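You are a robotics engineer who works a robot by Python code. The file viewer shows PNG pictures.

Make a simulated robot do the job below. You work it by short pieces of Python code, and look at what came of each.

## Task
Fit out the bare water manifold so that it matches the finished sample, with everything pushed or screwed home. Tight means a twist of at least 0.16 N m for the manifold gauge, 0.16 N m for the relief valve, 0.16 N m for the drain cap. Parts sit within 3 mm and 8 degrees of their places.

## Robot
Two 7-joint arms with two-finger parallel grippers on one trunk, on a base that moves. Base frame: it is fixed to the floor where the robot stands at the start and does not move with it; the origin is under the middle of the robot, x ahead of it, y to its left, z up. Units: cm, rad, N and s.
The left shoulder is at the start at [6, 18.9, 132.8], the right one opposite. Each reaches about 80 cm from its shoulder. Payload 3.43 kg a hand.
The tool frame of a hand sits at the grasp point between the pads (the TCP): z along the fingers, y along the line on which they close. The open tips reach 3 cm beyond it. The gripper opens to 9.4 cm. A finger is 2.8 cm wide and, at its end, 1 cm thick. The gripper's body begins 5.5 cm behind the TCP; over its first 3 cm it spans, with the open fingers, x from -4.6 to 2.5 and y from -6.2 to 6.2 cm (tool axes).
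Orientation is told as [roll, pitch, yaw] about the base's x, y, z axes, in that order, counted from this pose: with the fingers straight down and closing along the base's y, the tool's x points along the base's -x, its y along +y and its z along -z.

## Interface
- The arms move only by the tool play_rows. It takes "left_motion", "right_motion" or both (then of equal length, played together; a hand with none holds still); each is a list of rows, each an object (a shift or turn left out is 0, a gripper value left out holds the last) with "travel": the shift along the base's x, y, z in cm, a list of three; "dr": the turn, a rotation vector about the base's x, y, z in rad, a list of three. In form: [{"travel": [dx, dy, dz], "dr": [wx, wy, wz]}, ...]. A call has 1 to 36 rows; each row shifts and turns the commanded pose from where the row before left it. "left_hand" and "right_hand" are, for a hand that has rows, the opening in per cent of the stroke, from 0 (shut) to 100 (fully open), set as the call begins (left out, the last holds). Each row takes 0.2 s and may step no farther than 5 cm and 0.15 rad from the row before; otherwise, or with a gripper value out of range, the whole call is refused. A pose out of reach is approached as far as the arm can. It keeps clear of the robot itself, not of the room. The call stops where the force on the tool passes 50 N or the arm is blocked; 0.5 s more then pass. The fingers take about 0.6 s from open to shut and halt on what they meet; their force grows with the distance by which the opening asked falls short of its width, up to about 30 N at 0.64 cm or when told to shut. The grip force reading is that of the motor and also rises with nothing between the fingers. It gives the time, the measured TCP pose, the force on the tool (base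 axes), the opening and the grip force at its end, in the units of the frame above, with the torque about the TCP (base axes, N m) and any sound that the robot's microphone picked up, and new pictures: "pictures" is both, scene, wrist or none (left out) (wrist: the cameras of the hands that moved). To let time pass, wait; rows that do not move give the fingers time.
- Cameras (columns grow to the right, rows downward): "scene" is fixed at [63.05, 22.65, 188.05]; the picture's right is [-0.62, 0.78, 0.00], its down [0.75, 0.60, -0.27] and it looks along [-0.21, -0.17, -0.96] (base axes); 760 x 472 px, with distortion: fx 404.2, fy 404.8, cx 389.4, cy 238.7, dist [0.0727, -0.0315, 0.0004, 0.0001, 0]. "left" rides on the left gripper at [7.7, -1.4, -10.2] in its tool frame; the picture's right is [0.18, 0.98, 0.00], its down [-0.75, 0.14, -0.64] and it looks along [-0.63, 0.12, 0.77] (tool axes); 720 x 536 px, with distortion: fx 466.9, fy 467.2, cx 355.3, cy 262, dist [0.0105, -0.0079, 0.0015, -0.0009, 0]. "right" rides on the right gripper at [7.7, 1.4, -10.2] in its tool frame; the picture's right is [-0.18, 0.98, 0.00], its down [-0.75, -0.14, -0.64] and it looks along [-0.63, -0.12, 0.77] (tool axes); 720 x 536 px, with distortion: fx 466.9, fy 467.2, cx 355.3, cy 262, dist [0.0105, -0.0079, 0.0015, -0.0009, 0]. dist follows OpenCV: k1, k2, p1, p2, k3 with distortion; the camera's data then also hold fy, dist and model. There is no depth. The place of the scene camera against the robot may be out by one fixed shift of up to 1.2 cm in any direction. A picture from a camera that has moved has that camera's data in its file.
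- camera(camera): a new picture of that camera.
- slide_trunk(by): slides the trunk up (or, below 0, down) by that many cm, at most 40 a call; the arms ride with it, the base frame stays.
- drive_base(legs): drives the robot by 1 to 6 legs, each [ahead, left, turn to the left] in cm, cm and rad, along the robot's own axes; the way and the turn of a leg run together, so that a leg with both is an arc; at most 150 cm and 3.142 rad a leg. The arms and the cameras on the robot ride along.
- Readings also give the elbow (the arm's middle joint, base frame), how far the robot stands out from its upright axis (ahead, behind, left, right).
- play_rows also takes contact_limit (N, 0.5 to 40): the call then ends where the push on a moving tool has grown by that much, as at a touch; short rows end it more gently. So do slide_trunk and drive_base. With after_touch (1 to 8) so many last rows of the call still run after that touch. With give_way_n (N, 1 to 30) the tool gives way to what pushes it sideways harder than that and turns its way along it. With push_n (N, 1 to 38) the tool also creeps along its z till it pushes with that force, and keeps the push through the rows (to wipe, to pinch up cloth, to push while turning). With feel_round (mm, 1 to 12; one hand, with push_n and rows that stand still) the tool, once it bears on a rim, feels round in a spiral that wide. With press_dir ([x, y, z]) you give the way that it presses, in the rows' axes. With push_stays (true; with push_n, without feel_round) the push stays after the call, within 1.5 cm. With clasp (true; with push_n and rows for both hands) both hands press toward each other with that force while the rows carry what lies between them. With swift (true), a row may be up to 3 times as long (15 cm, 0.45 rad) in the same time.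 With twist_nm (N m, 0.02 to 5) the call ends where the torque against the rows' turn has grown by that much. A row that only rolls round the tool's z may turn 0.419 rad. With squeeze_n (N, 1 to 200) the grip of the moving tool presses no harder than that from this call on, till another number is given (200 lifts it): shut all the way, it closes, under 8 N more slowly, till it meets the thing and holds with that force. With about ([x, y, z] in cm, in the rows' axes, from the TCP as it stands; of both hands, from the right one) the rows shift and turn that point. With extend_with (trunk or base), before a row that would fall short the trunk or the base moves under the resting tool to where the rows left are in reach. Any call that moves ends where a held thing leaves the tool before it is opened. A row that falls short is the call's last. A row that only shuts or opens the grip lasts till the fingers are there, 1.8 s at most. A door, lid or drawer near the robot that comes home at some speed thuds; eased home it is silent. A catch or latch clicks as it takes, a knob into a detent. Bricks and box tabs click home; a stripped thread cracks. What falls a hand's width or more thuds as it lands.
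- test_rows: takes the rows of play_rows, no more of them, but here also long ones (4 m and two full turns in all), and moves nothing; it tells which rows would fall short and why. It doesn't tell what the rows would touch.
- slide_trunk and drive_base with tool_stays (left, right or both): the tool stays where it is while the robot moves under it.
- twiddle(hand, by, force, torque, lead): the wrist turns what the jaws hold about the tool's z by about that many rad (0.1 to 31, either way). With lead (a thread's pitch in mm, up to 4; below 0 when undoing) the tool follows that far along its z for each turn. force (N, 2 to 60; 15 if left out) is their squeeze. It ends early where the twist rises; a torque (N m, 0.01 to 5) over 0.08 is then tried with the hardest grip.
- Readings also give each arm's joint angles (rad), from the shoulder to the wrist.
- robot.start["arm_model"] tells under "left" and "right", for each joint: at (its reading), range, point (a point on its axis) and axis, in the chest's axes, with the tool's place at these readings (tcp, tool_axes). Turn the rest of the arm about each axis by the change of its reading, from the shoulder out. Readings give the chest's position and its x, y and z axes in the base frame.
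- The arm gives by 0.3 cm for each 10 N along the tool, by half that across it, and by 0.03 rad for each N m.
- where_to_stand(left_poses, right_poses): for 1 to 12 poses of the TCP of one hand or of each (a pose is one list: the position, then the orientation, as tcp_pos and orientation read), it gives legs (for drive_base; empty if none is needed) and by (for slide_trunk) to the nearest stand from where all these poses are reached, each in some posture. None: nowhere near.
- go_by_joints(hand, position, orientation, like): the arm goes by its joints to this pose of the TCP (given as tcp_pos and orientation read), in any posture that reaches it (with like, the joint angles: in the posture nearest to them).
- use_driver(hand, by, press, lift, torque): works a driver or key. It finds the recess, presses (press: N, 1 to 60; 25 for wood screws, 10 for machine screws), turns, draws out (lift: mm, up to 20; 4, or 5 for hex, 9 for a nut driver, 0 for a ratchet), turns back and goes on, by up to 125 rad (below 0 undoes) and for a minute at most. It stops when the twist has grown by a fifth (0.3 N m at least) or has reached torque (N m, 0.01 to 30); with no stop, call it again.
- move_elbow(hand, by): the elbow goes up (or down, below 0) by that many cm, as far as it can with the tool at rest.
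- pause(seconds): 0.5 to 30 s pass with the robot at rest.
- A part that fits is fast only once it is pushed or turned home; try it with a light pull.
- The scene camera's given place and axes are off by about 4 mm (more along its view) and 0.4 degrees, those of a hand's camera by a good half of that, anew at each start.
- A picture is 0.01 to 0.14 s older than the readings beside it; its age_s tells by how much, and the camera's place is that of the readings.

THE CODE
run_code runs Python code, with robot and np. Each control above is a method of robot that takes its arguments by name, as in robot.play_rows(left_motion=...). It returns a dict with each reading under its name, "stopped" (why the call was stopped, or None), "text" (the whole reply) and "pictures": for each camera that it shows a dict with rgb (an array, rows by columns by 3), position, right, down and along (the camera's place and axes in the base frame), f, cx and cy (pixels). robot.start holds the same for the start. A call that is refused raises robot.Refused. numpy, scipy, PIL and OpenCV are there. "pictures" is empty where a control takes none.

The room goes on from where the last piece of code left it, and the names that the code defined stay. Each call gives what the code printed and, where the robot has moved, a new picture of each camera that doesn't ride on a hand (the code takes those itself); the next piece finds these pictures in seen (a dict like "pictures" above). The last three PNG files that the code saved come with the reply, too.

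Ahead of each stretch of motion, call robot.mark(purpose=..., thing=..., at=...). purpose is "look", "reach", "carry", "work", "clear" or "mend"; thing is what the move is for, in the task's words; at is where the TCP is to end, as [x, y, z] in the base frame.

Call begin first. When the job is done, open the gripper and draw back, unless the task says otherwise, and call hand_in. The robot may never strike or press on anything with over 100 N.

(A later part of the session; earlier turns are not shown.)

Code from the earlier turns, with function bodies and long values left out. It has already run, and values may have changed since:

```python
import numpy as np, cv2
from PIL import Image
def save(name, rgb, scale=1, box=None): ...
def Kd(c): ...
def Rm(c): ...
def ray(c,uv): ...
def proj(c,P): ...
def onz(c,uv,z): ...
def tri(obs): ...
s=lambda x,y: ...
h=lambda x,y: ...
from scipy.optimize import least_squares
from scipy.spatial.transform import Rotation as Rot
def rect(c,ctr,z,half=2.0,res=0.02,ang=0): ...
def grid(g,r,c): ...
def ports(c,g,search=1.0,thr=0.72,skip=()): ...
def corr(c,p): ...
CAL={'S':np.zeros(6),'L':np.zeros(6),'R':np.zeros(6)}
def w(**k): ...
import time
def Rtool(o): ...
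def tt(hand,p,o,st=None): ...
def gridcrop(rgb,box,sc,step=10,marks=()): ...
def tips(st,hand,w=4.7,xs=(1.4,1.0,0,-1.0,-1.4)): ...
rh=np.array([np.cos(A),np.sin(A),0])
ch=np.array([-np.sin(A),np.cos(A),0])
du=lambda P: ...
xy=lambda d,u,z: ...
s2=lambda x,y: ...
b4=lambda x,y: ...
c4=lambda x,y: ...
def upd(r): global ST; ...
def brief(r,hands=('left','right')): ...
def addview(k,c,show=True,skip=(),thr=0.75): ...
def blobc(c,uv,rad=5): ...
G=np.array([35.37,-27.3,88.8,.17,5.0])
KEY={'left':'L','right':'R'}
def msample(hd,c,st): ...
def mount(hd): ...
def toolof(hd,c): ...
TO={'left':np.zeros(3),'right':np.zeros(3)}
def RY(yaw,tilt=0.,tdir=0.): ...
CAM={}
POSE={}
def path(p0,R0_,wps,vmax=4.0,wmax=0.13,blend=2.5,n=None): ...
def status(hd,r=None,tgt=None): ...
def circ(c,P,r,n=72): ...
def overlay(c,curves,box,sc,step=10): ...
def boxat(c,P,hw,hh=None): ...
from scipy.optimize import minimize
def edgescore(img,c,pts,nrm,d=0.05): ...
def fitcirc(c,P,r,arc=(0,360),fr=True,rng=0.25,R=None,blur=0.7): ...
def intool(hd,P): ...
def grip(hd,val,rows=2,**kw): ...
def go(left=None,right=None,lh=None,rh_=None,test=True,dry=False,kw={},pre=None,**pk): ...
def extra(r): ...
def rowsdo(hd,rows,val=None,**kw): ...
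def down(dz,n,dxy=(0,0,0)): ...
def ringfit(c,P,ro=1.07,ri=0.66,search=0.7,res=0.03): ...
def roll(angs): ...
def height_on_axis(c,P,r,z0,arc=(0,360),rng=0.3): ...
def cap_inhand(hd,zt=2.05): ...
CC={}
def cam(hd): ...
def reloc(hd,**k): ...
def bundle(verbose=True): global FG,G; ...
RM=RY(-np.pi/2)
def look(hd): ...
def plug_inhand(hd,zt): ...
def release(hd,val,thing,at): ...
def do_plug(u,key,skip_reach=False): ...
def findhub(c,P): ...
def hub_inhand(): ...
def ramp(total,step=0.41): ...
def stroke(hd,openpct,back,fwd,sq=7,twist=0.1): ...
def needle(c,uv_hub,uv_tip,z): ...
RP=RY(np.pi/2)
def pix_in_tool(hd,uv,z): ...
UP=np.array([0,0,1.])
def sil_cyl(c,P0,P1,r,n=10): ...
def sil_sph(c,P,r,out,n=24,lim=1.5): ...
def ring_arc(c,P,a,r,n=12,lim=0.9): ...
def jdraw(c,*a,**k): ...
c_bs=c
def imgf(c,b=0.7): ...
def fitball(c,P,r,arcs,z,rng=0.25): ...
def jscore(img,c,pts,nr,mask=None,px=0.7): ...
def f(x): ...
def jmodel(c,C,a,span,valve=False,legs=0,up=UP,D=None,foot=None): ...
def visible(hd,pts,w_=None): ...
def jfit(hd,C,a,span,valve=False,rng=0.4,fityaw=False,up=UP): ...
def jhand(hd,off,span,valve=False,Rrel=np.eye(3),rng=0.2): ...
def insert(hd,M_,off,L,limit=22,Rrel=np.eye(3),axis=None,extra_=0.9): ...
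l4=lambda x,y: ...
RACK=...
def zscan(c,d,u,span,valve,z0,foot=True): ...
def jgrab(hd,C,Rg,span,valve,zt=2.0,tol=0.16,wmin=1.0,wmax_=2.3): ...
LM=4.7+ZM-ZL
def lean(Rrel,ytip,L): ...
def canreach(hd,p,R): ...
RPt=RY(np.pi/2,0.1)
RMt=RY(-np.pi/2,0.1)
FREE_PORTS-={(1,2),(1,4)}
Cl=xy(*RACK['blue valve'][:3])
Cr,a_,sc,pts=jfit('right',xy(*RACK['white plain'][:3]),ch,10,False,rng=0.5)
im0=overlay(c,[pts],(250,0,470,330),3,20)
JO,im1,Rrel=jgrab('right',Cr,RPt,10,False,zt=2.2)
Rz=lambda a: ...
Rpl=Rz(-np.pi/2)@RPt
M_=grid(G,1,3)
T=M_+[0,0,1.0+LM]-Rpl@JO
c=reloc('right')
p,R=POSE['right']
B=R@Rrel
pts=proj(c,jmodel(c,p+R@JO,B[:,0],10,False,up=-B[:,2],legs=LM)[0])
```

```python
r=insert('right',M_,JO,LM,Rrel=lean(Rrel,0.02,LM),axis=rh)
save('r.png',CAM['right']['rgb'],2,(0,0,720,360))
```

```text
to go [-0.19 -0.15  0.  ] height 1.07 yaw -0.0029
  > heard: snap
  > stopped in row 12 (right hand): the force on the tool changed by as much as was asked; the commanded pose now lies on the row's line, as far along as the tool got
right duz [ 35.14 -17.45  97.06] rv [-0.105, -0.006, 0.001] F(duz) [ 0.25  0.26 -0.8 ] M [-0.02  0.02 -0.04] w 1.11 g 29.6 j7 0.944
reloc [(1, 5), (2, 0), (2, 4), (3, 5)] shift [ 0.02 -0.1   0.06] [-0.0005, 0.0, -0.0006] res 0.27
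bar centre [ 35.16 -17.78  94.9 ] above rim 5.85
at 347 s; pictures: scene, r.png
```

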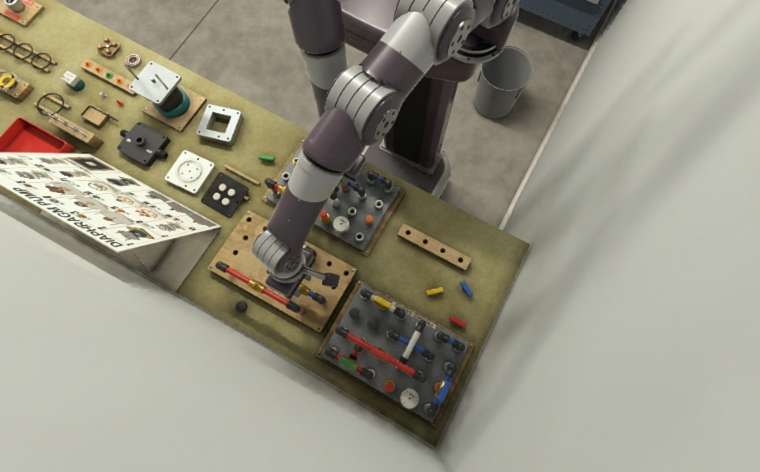

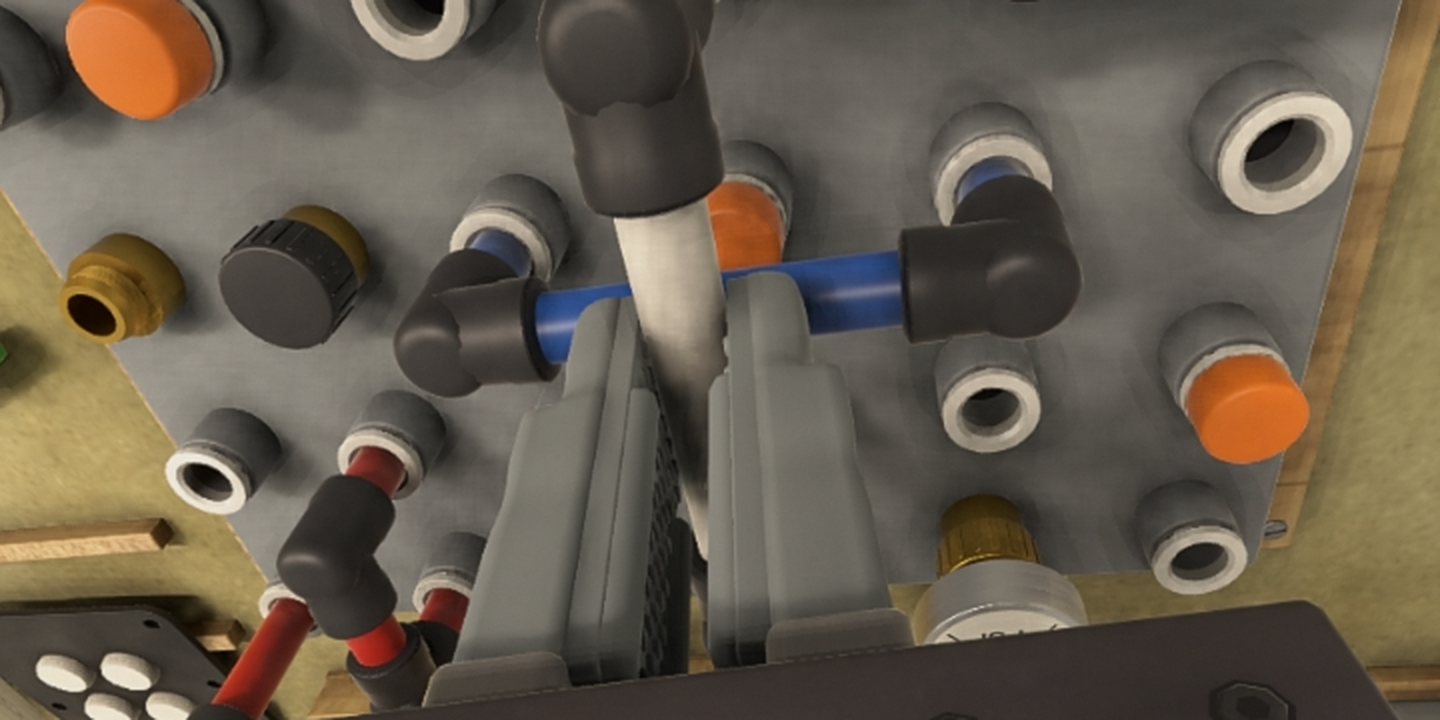

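```python
FREE_PORTS-={(0,3),(2,3)}
release('right',36,'plain white bridge',POSE['right'][0]+[0,0,4]); reloc('right',keep=False,show=False)
p,R=POSE['right']
go(right=[(p-R[:,2]*5.5,R,2.5),(xy(42,-30,104),RY(0)),(xy(50,-36,105),RY(0,0.15))])
look('left'); c=reloc('left'); Cl,a_,sc,pts=jfit('left',xy(*RACK['blue valve'][:3]),ch,10,True,rng=0.5); print(du(Cl),sc,intool('left',Cl))
im0=overlay(c,[pts],(250,0,470,330),3,20); Image.fromarray(im0).save('b.png')
robot.mark(purpose='reach',thing='blue valve bridge',at=(Cl+[0,0,2.1]).tolist())
JO,im1,Rrel=jgrab('left',Cl,RMt,10,True,zt=2.1); print(Rot.from_matrix(Rrel).as_rotvec().round(4).tolist()); oy=JO[1]; JO[1]=0
Rpl=Rz(np.pi/2)@RMt
M_=grid(G,2,5); T=M_+[0,0,1.0+LM]-Rpl@JO
robot.mark(purpose='carry',thing='blue valve bridge',at=(T-[0,0,2.5]).tolist())
p=POSE['left'][0]
go(left=[(p+[0,0,3],RMt,1.8),(p+[0,0,7]-1.2*rh,None,3),(xy(55,-10,104.5),Rz(0.4)@RMt),(T+[0,0,4.8]+1.5*rh,Rpl),(T+[0,0,2.2],None,3),(T,None,1.8)],wmax=0.145)
c=reloc('left'); status('left'); p,R=POSE['left']; B=R@Rrel; print('to go',du(M_-(p+R@JO)))
pts=proj(c,jmodel(c,p+R@JO,B[:,0],10,True,up=-B[:,2],legs=LM)[0])
Image.fromarray(np.hstack([im1,overlay(c,[pts,circ(c,grid(G,1,5),1.07),circ(c,grid(G,3,5),1.07)],(250,0,470,330),3,20)])).save('a.png')
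save('l.png',CAM['left']['rgb'],2,(0,0,720,360))
```

```text
right duz [ 35.   -17.52  97.01] rv [-0.106, -0.006, 0.001] F(duz) [0.35 0.24 0.4 ] M [-0.   -0.01  0.  ] w 3.42 g 0.0 j7 0.946
right duz [ 50.13 -36.13 104.97] rv [0.002, -0.147, -0.004] F(duz) [ 0.84  0.77 -0.2 ] M [-0.04 -0.    0.  ] w 3.42 g 0.1 j7 0.129 err [ 0.13 -0.13 -0.03] [0.002, 0.003, -0.004]
no ports seen
[ 63.45 -12.14  92.78] 16.769004821777344 [-0.02  0.02  7.41]
left duz [ 63.04 -12.32  94.91] rv [0.081, -0.075, -1.566] F(duz) [ 0.46  0.33 -0.3 ] M [ 0.02 -0.   -0.01] w 3.14 g 0.0 j7 -1.361 err [-0.2  -0.18  0.04] [0.004, 0.001, 0.003]
no ports seen
pre-grasp [ 63.37 -12.28  92.78] [0.02 0.11 2.15] 14.0
left duz [ 63.07 -12.31  94.92] rv [0.08, -0.074, -1.567] F(duz) [-0.28  0.15 -0.1 ] M [-0.04 -0.03 -0.03] w 1.98 g 29.5 j7 -1.361
[0.0991, -0.0039, 0.0029]
left duz [40.25 -8.17 99.58] rv [0.102, -0.005, -0.007] F(duz) [-0.36  0.26 -1.1 ] M [-0.03 -0.   -0.01] w 1.98 g 30.3 j7 0.593 err [ 0.07 -0.15  0.02] [0.002, -0.005, -0.008]
reloc [(2, 4)] shift [-0.04  0.14 -0.03] [0.0005, 0.0002, -0.0001] res 0.13
left duz [40.21 -8.03 99.56] rv [0.102, -0.005, -0.008] F(duz) [-0.36  0.26 -1.1 ] M [-0.03 -0.   -0.01] w 1.98 g 30.3 j7 0.593
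to go [-0.04  0.   -8.37]
at 357 s; pictures: scene, b.png, a.png, l.png
```

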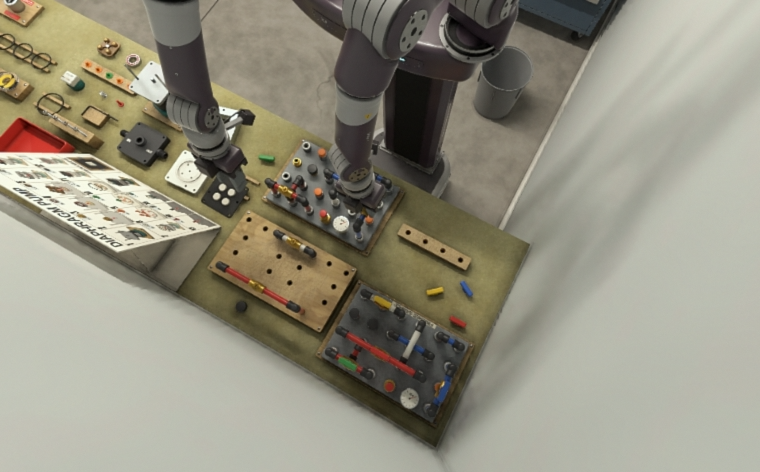

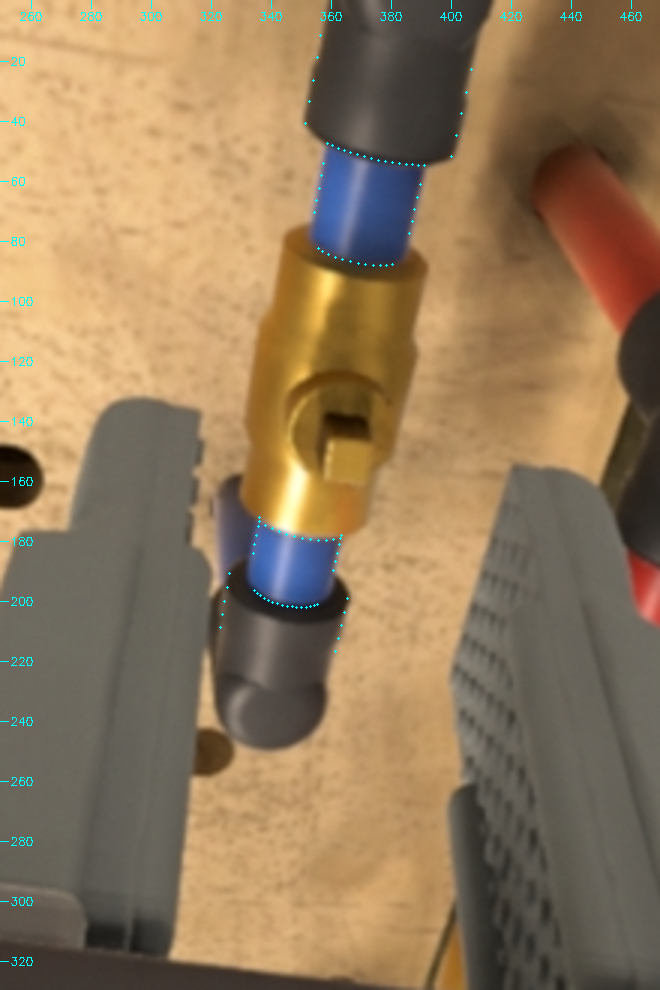

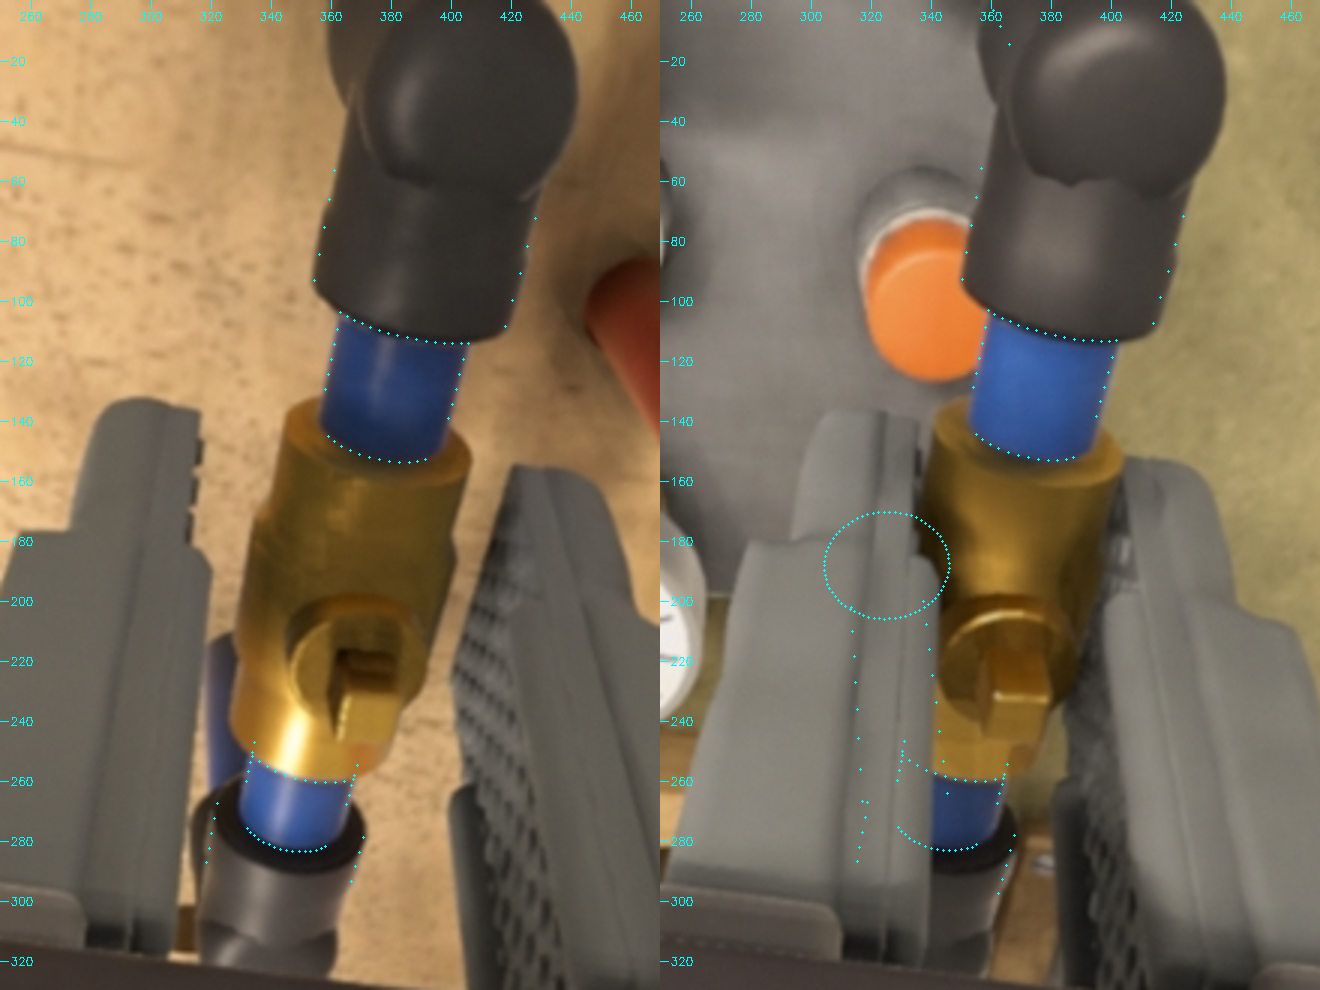

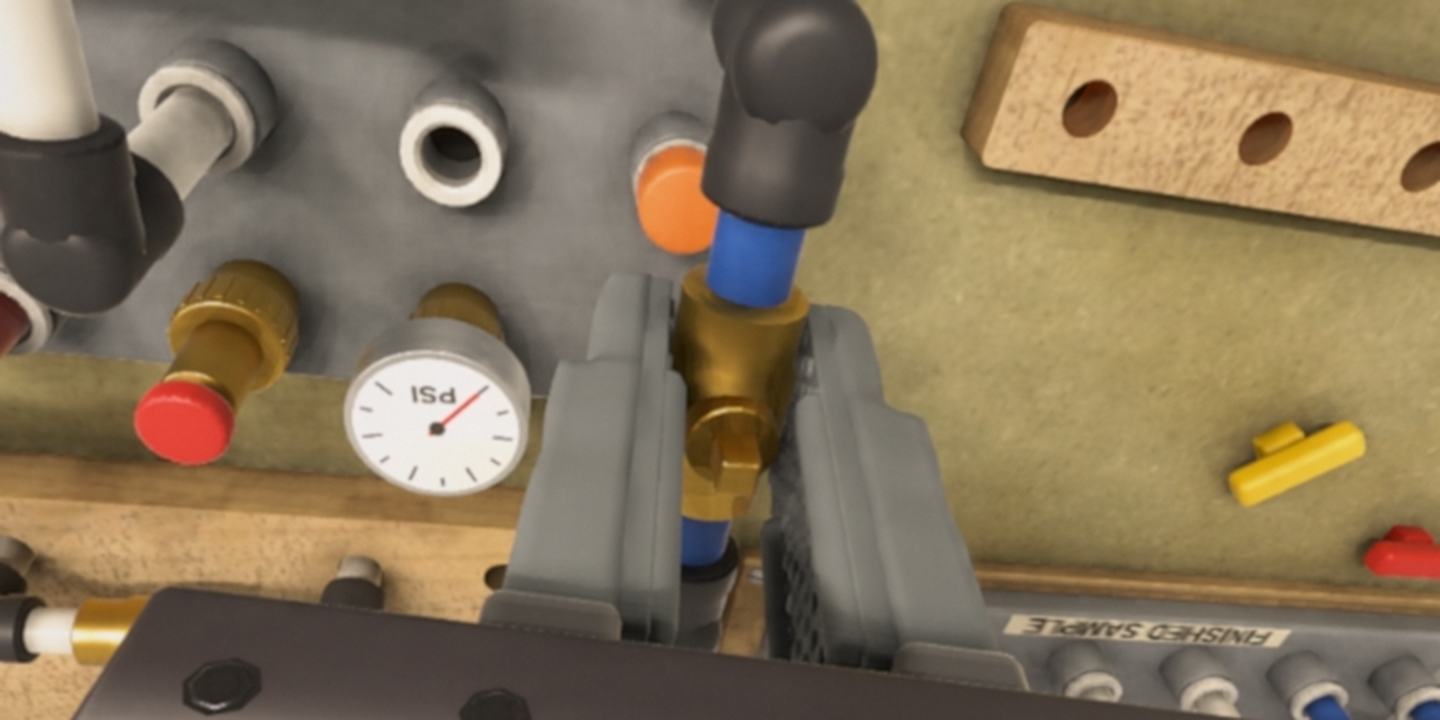

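```python
r=insert('left',M_,JO,LM,Rrel=lean(Rrel,0.08,LM),axis=rh)
save('l.png',CAM['left']['rgb'],2,(0,0,720,360))
```

```text
to go [-0.11 -0.1   0.  ] height 0.99 yaw 0.011
  > heard: snap
  > stopped in row 12 (left hand): the force on the tool changed by as much as was asked; the commanded pose now lies on the row's line, as far along as the tool got
left duz [40.19 -8.08 97.23] rv [0.104, -0.001, 0.008] F(duz) [-2.86 -0.12  2.4 ] M [ 0.07  0.02 -0.09] w 1.98 g 29.7 j7 0.635
reloc [(2, 4)] shift [-0.08  0.05 -0.04] [0.0002, 0.0002, -0.0001] res 0.08
bar centre [40.09 -7.8  95.05] above rim 6.01
at 360 s; pictures: scene, l.png
```

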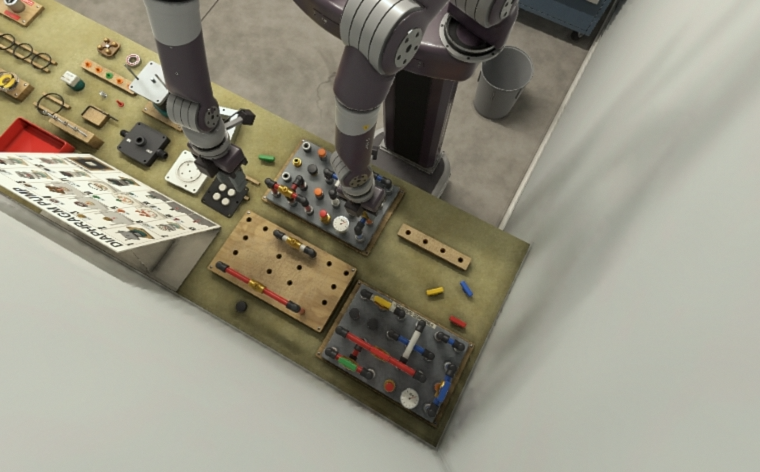

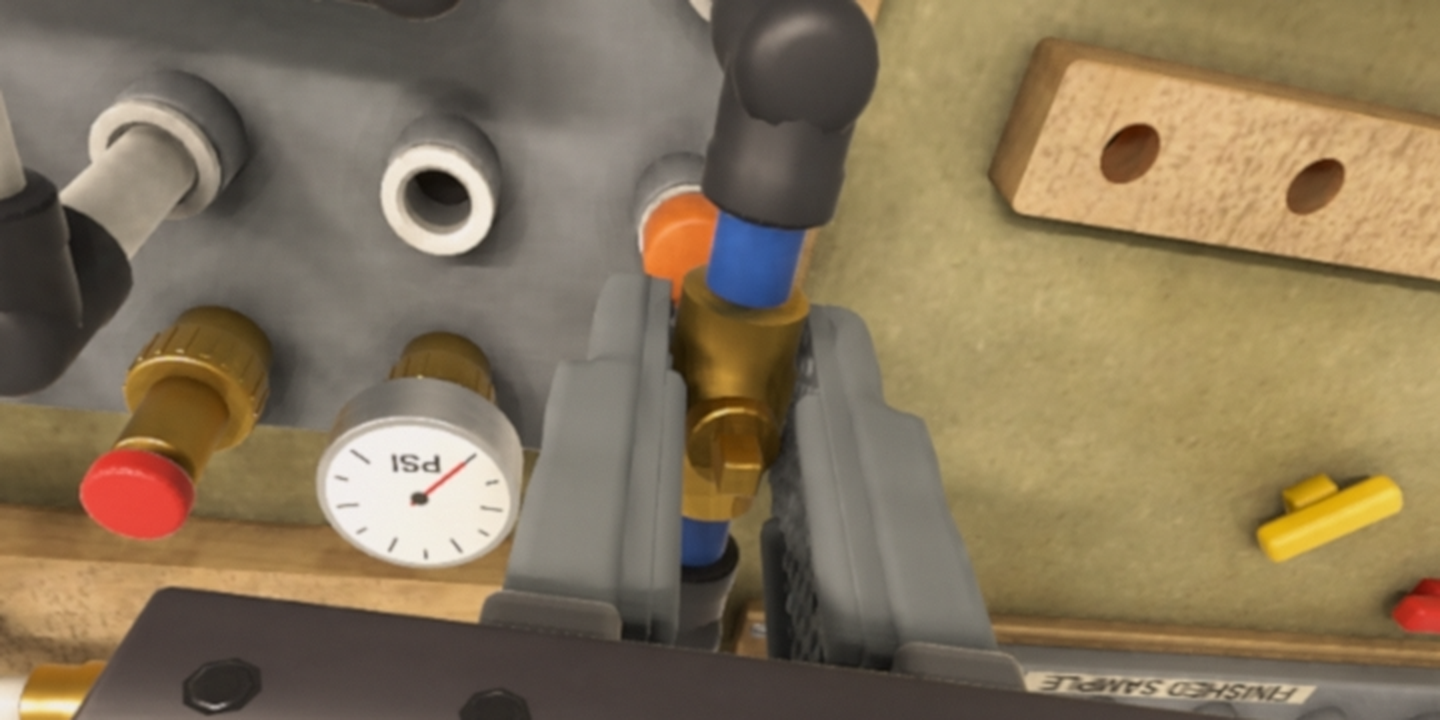

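```python
FREE_PORTS-={(1,5),(3,5)}
release('left',33,'blue valve bridge',POSE['left'][0]+[0,0,4]); reloc('left',keep=False,show=False)
CL=xy(*RACK['red long'][:3]); GO_=3.6
for t in (0.24,0.27,0.3):
    Rt=RY(-np.pi/2,t); print(t,canreach('left',CL+GO_*ch-Rt[:,2]*2.3,Rt)[:60],'|',canreach('left',CL+GO_*ch-Rt[:,2]*2.3+[0,0,3],Rt)[:60])
RL=RY(-np.pi/2,0.29)
robot.mark(purpose='reach',thing='long red valve bridge',at=(CL+GO_*ch-RL[:,2]*2.3).tolist())
p,R=POSE['left']
go(left=[(p-R[:,2]*5.8,R,2.5),(CL+GO_*ch-RL[:,2]*9.5-4*rh+0.5*ch,RL),(CL+GO_*ch-RL[:,2]*7,None,2)],wmax=0.145)
c=cam('left')
def zfit(hd,C,span,valve):
    c=cam(hd); img=imgf(c,0.9)
    def md(x): return jmodel(c,xy(*x),ch,span,valve,legs=x[2]-87.6,foot=x[2]-87.1)
    x0=du(C); m=visible(hd,md(x0)[0])
    f=lambda x:-jscore(img,c,*md(x),mask=m,px=0.9)
    best=min((x0+[a,b,z] for a in np.arange(-.3,.31,.1) for b in np.arange(-.3,.31,.1) for z in np.arange(-.3,.31,.1)),key=f)
    o=minimize(f,best,method='Nelder-Mead',options=dict(initial_simplex=best+np.r_[np.zeros((1,3)),np.eye(3)*0.04],xatol=0.003,fatol=1e-3))
    return xy(*o.x),-o.fun,proj(c,md(o.x)[0][m])
C1,sc,pts=zfit('left',CL,20,True); print(du(C1),sc,intool('left',C1))
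C2,a_,sc,pts2=jfit('left',CL,ch,20,True,rng=0.5); print(du(C2),sc,intool('left',C2))
Image.fromarray(overlay(c,[pts],(0,0,720,360),2,20)).save('l.png')
```

```text
left duz [40.25 -8.14 97.14] rv [0.097, -0.003, 0.009] F(duz) [-1.05  0.38 -0.6 ] M [ 0.    0.02 -0.02] w 3.18 g 0.1 j7 0.628
0.24 every row is in reach | every row is in reach
0.27 every row is in reach | every row is in reach
0.3 every row is in reach | every row is in reach
left duz [ 65.85 -17.21 102.23] rv [0.228, -0.231, -1.562] F(duz) [ 0.13 -1.04 -0.6 ] M [-0.02 -0.03 -0.02] w 3.18 g 0.0 j7 -1.199 err [ 0.13 -0.03  0.09] [-0.001, -0.002, -0.004]
[ 67.81 -20.8   95.41] 13.805797576904297 [-3.57 -0.07  7.11]
[ 67.89 -20.79  95.43] 13.452411651611328 [-3.56  0.    7.11]
at 364 s; pictures: scene, l.png
```

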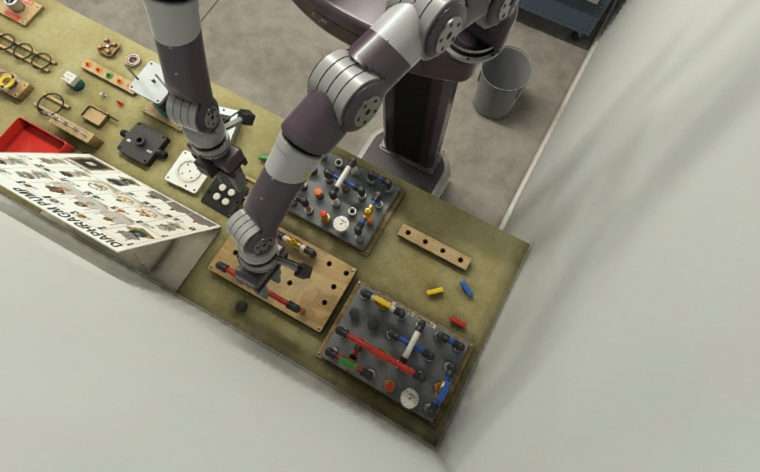

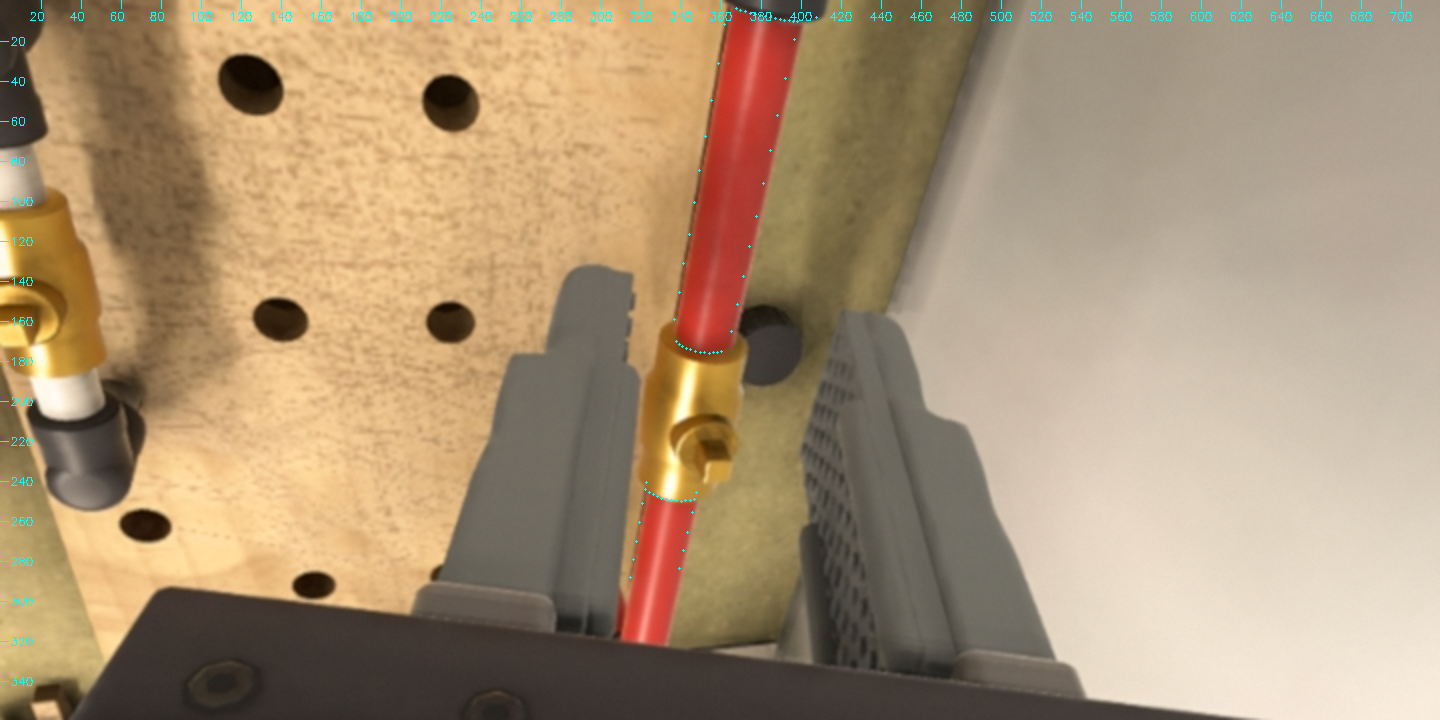

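```python
HOLES=[xy(d,u+s_*hs,87.12) for d,u,hs in ((54.56,-32.78,2.5),(54.56,-8.77,2.5),(58.93,-28.33,5),(58.93,-12.27,5),(63.31,-28.35,5),(63.31,-12.25,5)) for s_ in(1,-1)]
def holefit(c,P):
    im=rect(c,P,P[2],1.35,0.03).astype(np.float32).max(axis=2); n=im.shape[0]; m=30; t=np.arange(-m,m+1)*0.03; rr=np.hypot(*np.meshgrid(t,t))
    T=np.clip((rr-0.67)/0.06+.5,0,1).astype(np.float32); im=np.clip(im,np.percentile(im,16),np.percentile(im,35))
    M=cv2.matchTemplate(im,T,cv2.TM_CCOEFF_NORMED); i,j=np.unravel_index(M.argmax(),M.shape)
    if not(0<i<M.shape[0]-1 and 0<j<M.shape[1]-1): return None,0
    di=0.5*(M[i-1,j]-M[i+1,j])/(M[i-1,j]-2*M[i,j]+M[i+1,j]); dj=0.5*(M[i,j-1]-M[i,j+1])/(M[i,j-1]-2*M[i,j]+M[i,j+1])
    return np.array([P[0]-(i+di+m-(n-1)/2)*.03,P[1]-(j+dj+m-(n-1)/2)*.03,P[2]]),M.max()
def reloc(hd,thr=0.78,show=True,keep=False,extra_obs=()):
    c=corr(CAM[hd],CAL[KEY[hd]]); p,R=toolof(hd,CAM[hd]); p=p+R@TO[hd]; POSE[hd]=(p,R); CC[hd]=c
    skip=[(a,b) for a in range(4) for b in range(6) if (a,b) not in FREE_PORTS]
    obs=[(grid(G,d[0],d[1]),d[2],(d[0],d[1])) for d in ports(c,G,0.6,thr,skip) if np.linalg.norm(d[3])<0.55]
    for i,H in enumerate(HOLES):
        if (H-c['position'])@c['along']>5 and visible(hd,H+np.array([[.9,0,0],[-.9,0,0],[0,.9,0],[0,-.9,0]])).all():
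            Q,sc=holefit(c,H)
            if Q is not None and sc>0.8: obs.append((H,proj(c,Q),'h%d'%i))
    obs+=list(extra_obs)
    if not obs: print('no landmarks'); return c
    Pg=np.array([o[0] for o in obs]); uv=np.array([o[1] for o in obs]); sg=np.array([0.5 if isinstance(o[2],tuple) else 1.0 for o in obs])[:,None]
    def mv(x):
        Q=Rot.from_rotvec(x[3:]).as_matrix(); d=dict(c); d['position']=p+x[:3]+Q@(c['position']-p); d['right'],d['down'],d['along']=Rm(c)@Q.T; return d,Q
    o=least_squares(lambda x:np.r_[((proj(mv(x)[0],Pg)-uv)/sg).ravel(),x[:3]/0.1,x[3:]/0.002],np.zeros(6),loss='soft_l1',f_scale=2)
    d,Q=mv(o.x); POSE[hd]=(p+o.x[:3],Q@R); CC[hd]=d
    if show: print('reloc',[q[2] for q in obs],'shift',du(o.x[:3]),'res',np.round(np.abs(proj(d,Pg)-uv).max(1),1))
    return d
c=reloc('left'); c_long=c
C1,sc,pts=zfit('left',CL,20,True); print(du(C1),sc)
C2,a_,sc,pts2=jfit('left',CL,ch,20,True,rng=0.5,fityaw=True); print(du(C2),du(a_).round(4).tolist(),sc,intool('left',C2))
Q,rr,sc=fitcirc(c,xy(74.0,-24.7,86.3),1.22,(130,270),fr=False,rng=0.4); print('cap',du(Q),sc)
Q,rr,sc=fitcirc(c_bs,xy(74.0,-24.7,86.3),1.22,(120,240),fr=False,rng=0.4); print('cap',du(Q),sc)
go(left=[(C2+GO_*ch-RL[:,2]*2.25,RL,1.5)],lh=27)
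c=reloc('left'); C3,a_,sc,pts=jfit('left',C2,ch,20,True,rng=0.3,fityaw=True); print(du(C3),du(a_).round(4).tolist(),sc,intool('left',C3))
Image.fromarray(overlay(c,[pts],(0,0,720,360),2,20)).save('l.png')
```

```text
reloc ['h4', 'h7', 'h8', 'h11'] shift [-0.15  0.04  0.01] res [0.4 0.3 0.7 0.7]
[ 67.74 -20.75  95.43] 14.080341339111328
[ 67.73 -20.75  95.43] [0.0005, 1.0, 0.0] 13.472295761108398 [-3.56  0.01  7.11]
cap [ 73.84 -24.83  86.3 ] 6.008492469787598
cap [ 73.85 -24.83  86.3 ] 4.371646881103516
left duz [ 67.36 -17.1   97.41] rv [0.227, -0.229, -1.554] F(duz) [-1.07  0.28 -0.4 ] M [ 0.    0.   -0.02] w 2.53 g 0.0 j7 -1.222 err [ 0.27  0.05 -0.17] [-0.002, -0.0, 0.005]
reloc ['h4', 'h7', 'h8', 'h11'] shift [-0.13  0.01  0.06] res [0.6 0.5 1.1 0.7]
[ 67.64 -20.72  95.43] [0.0024, 1.0, 0.0] 13.008983612060547 [-3.63 -0.2   2.08]
at 366 s; pictures: scene, l.png
```

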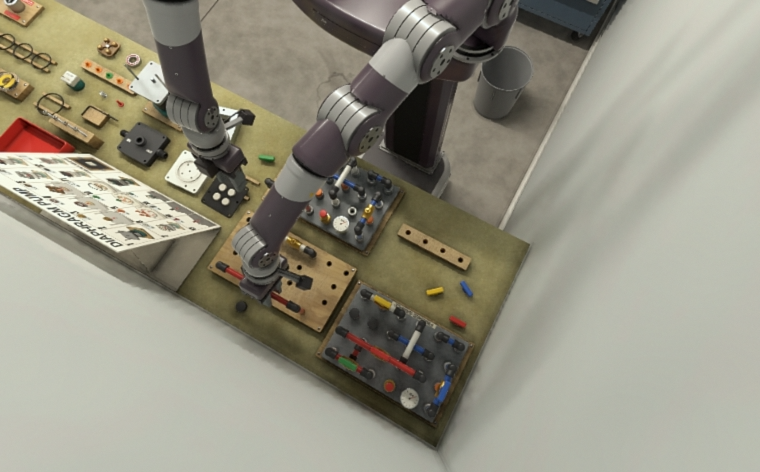

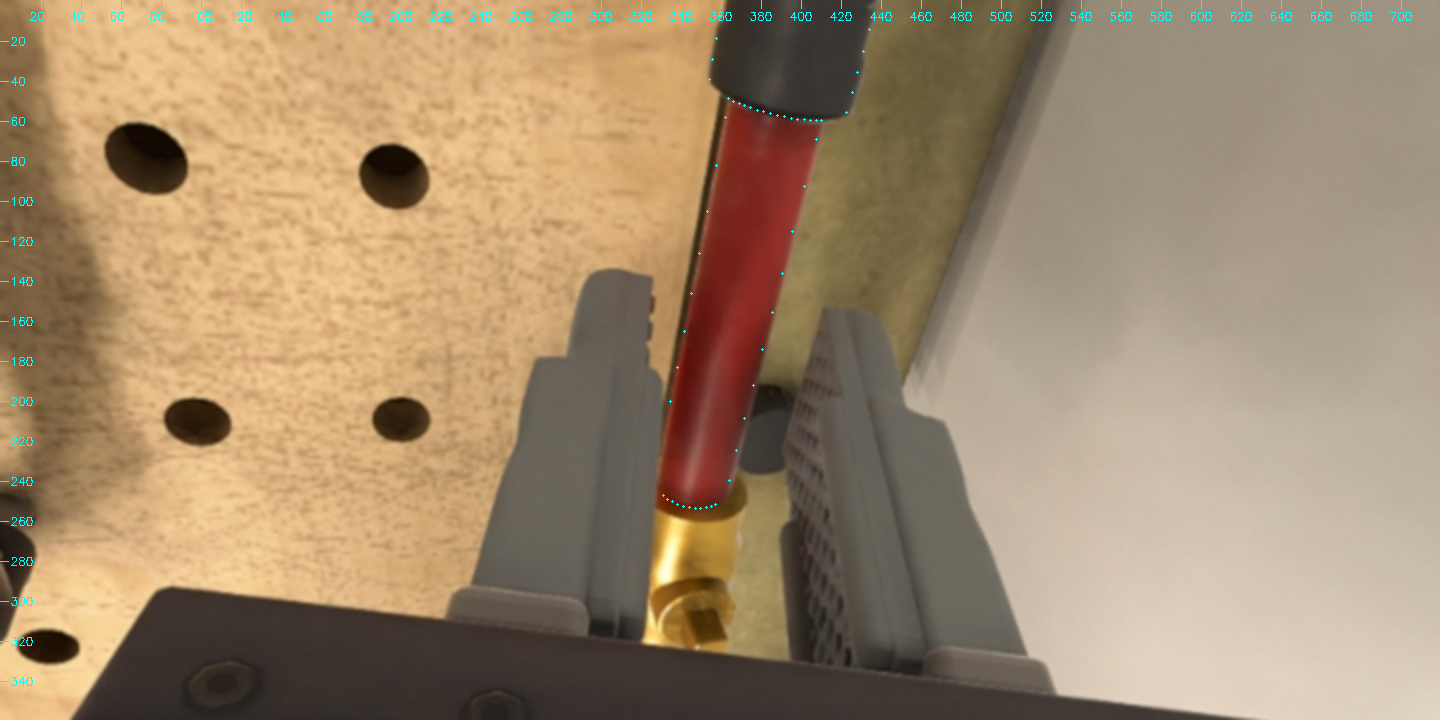

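```python
p,R=POSE['left']; o=intool('left',C3+GO_*a_); print(o)
go(left=[(p+R@np.array([0,o[1]*0.75,-0.15]),RL)])
c=reloc('left'); C3,a_,sc,pts=jfit('left',C3,ch,20,True,rng=0.3,fityaw=True); print(du(C3),du(a_).round(4).tolist(),sc,intool('left',C3),intool('left',C3+GO_*a_))
p,R=POSE['left']; JL=intool('left',C3); oyL=intool('left',C3+GO_*a_)[1]
B=np.c_[ch,np.cross(-UP,ch),-UP]; RrelL=R.T@B; print(Rot.from_matrix(RrelL).as_rotvec().round(4).tolist())
assert abs(oyL)<0.14
r=grip('left',0,rows=1,squeeze_n=200); assert 1.0<r['left_width']<1.3
c=reloc('left'); RgL=POSE['left'][1].copy(); Lg=CAM['left']
robot.mark(purpose='carry',thing='long red valve bridge',at=xy(44,12,105).tolist())
p=POSE['left'][0]
go(left=[(p+[0,0,2.8],RgL,1.5),(p+[0,0,7]-1.5*rh,None,3),(xy(60,-14,111),None),(xy(50,2,111.5),None),(xy(43,13,110),None)])
save('l.png',CAM['left']['rgb'],2,(0,0,720,360)); save('b.png',Lg['rgb'],2,(0,0,720,360))
```

```text
[-0.03 -0.17  2.08]
left duz [ 67.02 -17.08  97.59] rv [0.228, -0.228, -1.562] F(duz) [0.86 0.26 0.  ] M [-0.02  0.01  0.03] w 2.53 g 0.1 j7 -1.223 err [-0.04  0.01  0.01] [0.0, -0.0, -0.003]
reloc ['h4', 'h7', 'h8', 'h11'] shift [-0.1  -0.06  0.09] res [0.8 0.3 1.1 0.7]
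[ 67.75 -20.73  95.43] [-0.008, 1.0, 0.0] 12.078916549682617 [-3.58  0.17  2.4 ] [0.02 0.14 2.38]
[0.2895, 0.0008, -0.0028]
left duz [ 67.09 -17.13  97.61] rv [0.232, -0.227, -1.562] F(duz) [-0.3   0.05 -0.9 ] M [-0.   -0.01 -0.01] w 1.13 g 30.2 j7 -1.22
reloc ['h4', 'h7', 'h8', 'h11'] shift [-0.15  0.03  0.05] res [0.7 0.4 1.  0.9]
left duz [ 43.13  13.03 110.03] rv [0.23, -0.226, -1.562] F(duz) [0.55 0.82 0.2 ] M [0.02 0.03 0.  ] w 1.13 g 30.3 j7 -2.574 err [0.13 0.03 0.03] [-0.001, 0.001, 0.0]
at 372 s; pictures: scene, l.png, b.png
```

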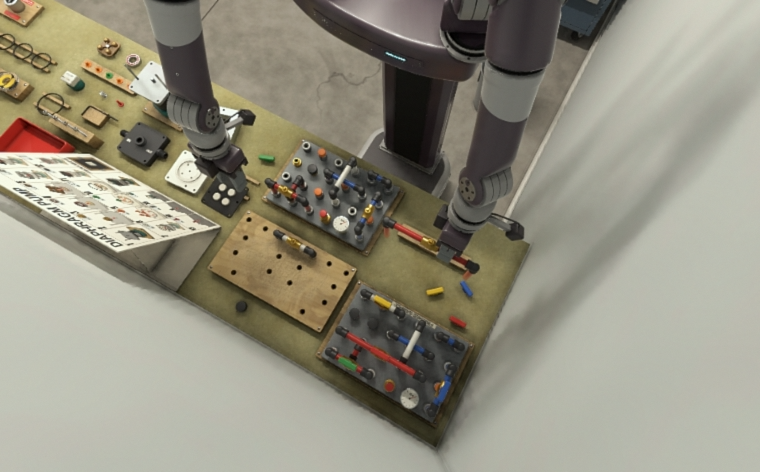

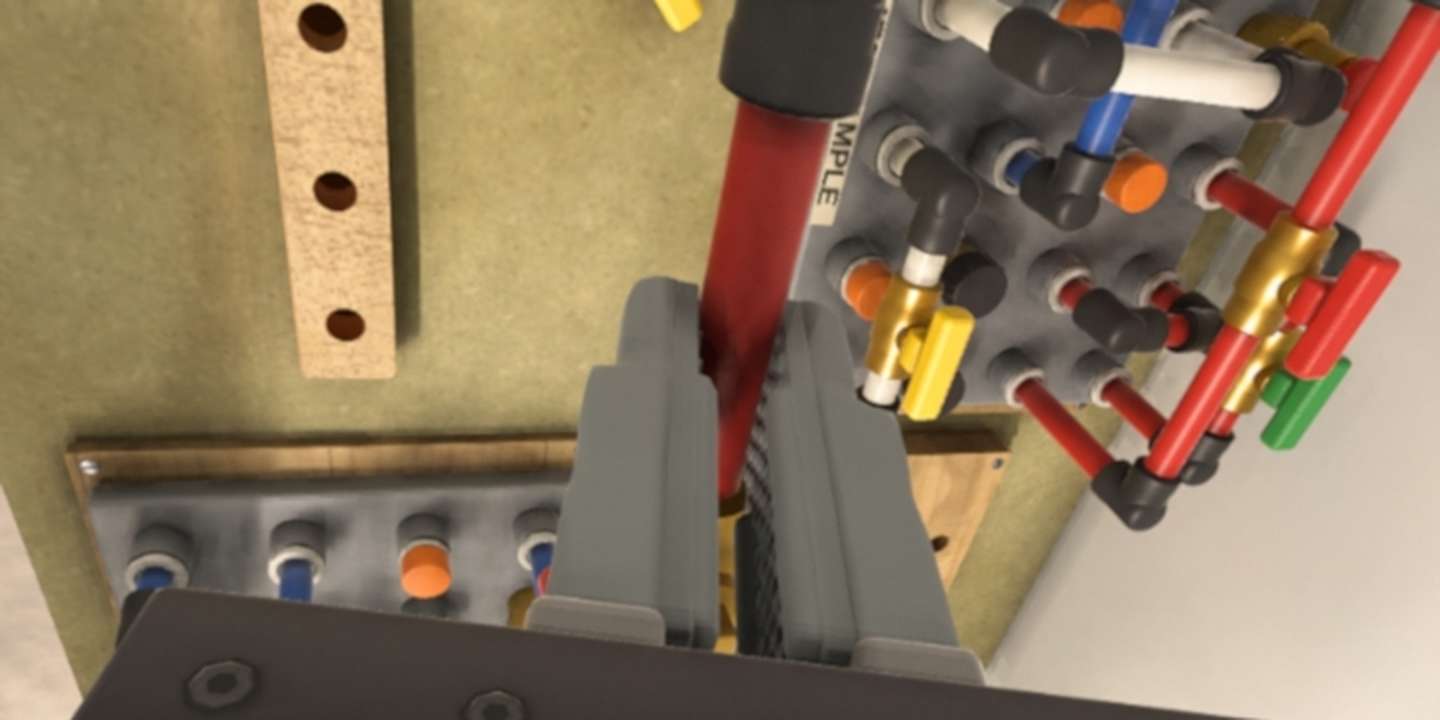

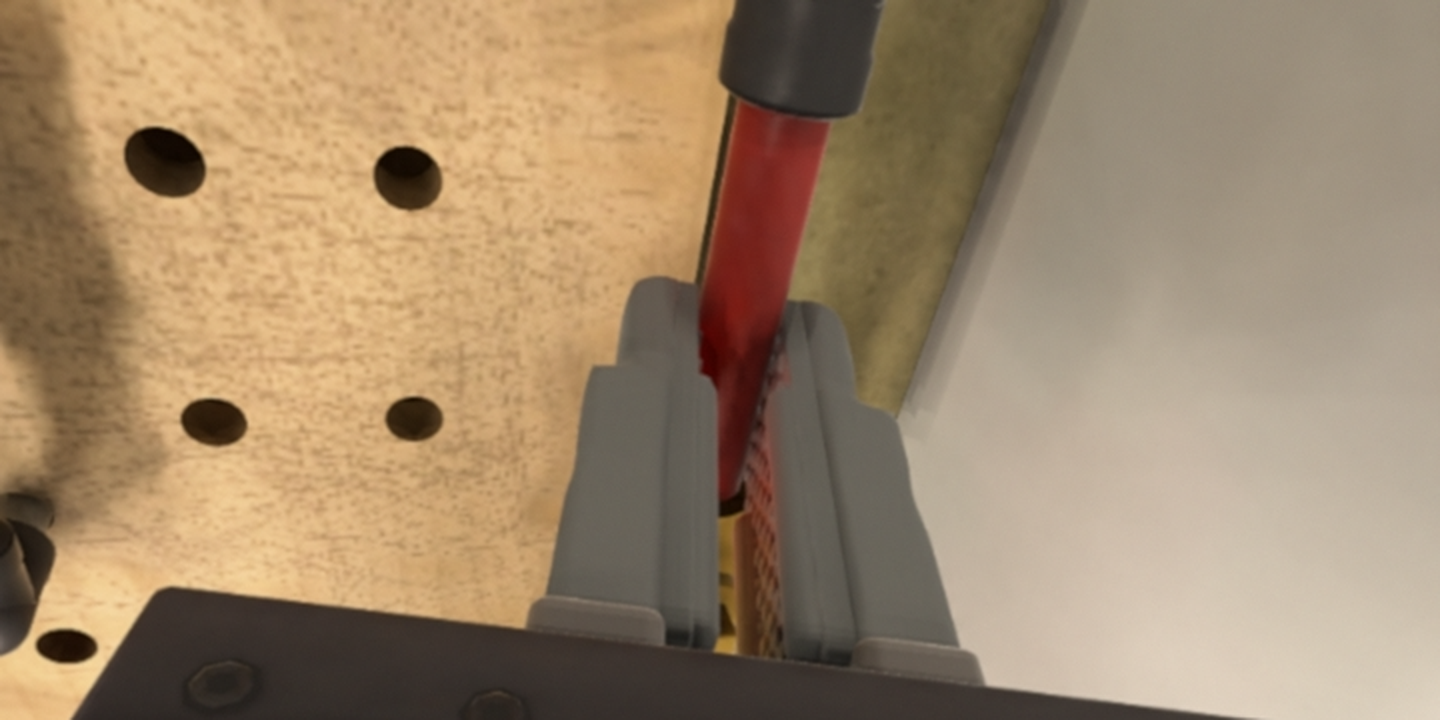

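```python
c_samp=cam('left'); look('right')
CAP2=xy(73.85,-24.83,85.0)
def cappose(t,dirn,base,hlow=0.35,clear=0.2):
    R=RY(dirn,t,dirn); f=xy(np.cos(dirn),np.sin(dirn),0)
    corner=base-f*hlow+[0,0,clear]
    return corner-R@np.array([1.4,0,3.0]),R
for t in (0.4,0.45,0.5,0.55,0.6,0.65):
    p,R=cappose(t,0.2,CAP2); print(t,du(p),canreach('right',p,R))
```

```text
0.4 [ 73.63 -24.88  88.51] right the arm is stretched; short by 7.8 cm and 0.087 rad; no clear posture reaches the last pose from here; it does with the base 10.0 cm ahead and 0.0 to the left and the trunk moved by -15.0; with extend_with the robot l
0.45 [ 73.46 -24.91  88.51] right the arm is stretched; short by 6.9 cm and 0.087 rad; no clear posture reaches the last pose from here; it does with the base 10.0 cm ahead and 0.0 to the left and the trunk moved by -15.0; with extend_with the robot l
0.5 [ 73.3  -24.94  88.5 ] right the arm is stretched; short by 6.1 cm and 0.07 rad; the last pose is in reach with the trunk moved by -20.0 cm; with extend_with the robot looks for a place from which the rows are in reach)
0.55 [ 73.14 -24.97  88.49] right the arm is stretched; short by 5.3 cm and 0.087 rad; the last pose is in reach with the trunk moved by -15.0 cm; with extend_with the robot looks for a place from which the rows are in reach)
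0.6 [ 72.98 -25.01  88.47] right the arm is stretched; short by 4.4 cm and 0.07 rad; the last pose is in reach with the trunk moved by -10.0 cm; with extend_with the robot looks for a place from which the rows are in reach)
0.65 [ 72.82 -25.04  88.44] right the arm is stretched; short by 3.6 cm and 0.07 rad; the last pose is in reach with the trunk moved by -10.0 cm; with extend_with the robot looks for a place from which the rows are in reach)
at 372 s; pictures: scene
```

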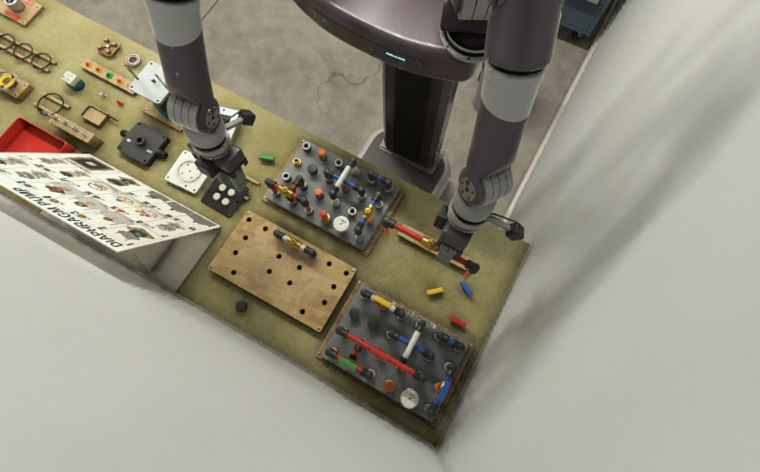

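```python
TC=0.6
pc,RC=cappose(TC,0.2,CAP2)
robot.mark(purpose='reach',thing='drain cap',at=pc.tolist())
r=upd(robot.slide_trunk(by=-13,tool_stays='both')); extra(r); time.sleep(0.8); look('left'); look('right'); status('left'); status('right'); print(r['chest position'])
print(canreach('right',pc,RC))
go(right=[(pc+[0,0,11]-7*rh-1.5*ch,RC),(pc+[0,0,4.5]-1.0*rh,None,2.5)],rh_=42)
c=reloc('right'); status('right')
Q,rr,sc=fitcirc(c,CAP2+[0,0,1.3],1.22,(100,260),fr=False,rng=0.4); print('cap top',du(Q),sc)
Q2,rr,sc=fitcirc(c,CAP2,1.27,(-70,70),fr=False,rng=0.4); print('cap foot',du(Q2),sc)
Image.fromarray(overlay(c,[circ(c,Q,1.22),circ(c,Q2,1.27)],(0,0,720,360),2,20)).save('r.png')
```

```text
> right hand out of reach, approached as far as the arm can: row 1
left duz [ 43.18  13.01 110.22] rv [0.229, -0.229, -1.561] F(duz) [ 0.18 -0.74 -0.9 ] M [0.03 0.01 0.01] w 1.13 g 30.2 j7 -2.423
right duz [ 50.14 -36.01 105.16] rv [0.001, -0.148, -0.004] F(duz) [-0.35 -0.24  1.3 ] M [-0.02  0.01  0.03] w 3.42 g 0.1 j7 0.12
[4.39, -20.35, 129.66]
right the arm is stretched; short by 2.6 cm and 0.035 rad; the last pose is in reach with the trunk moved by -10.0 cm; with extend_with the robot looks for a place from which the rows are in reach)
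right duz [ 72.06 -25.01  92.85] rv [0.057, -0.602, 0.197] F(duz) [ 0.18  0.48 -0.2 ] M [-0.01  0.01  0.01] w 3.9 g 0.0 j7 0.054 err [ 0.08 -0.   -0.12] [-0.003, -0.004, 0.002]
no landmarks
right duz [ 72.05 -25.01  92.85] rv [0.057, -0.602, 0.197] F(duz) [ 0.18  0.48 -0.2 ] M [-0.01  0.01  0.01] w 3.9 g 0.0 j7 0.054
cap top [ 73.66 -24.8   86.3 ] 6.220792770385742
cap foot [ 73.75 -24.79  85.  ] 8.404102325439453
at 379 s; pictures: scene, r.png
```

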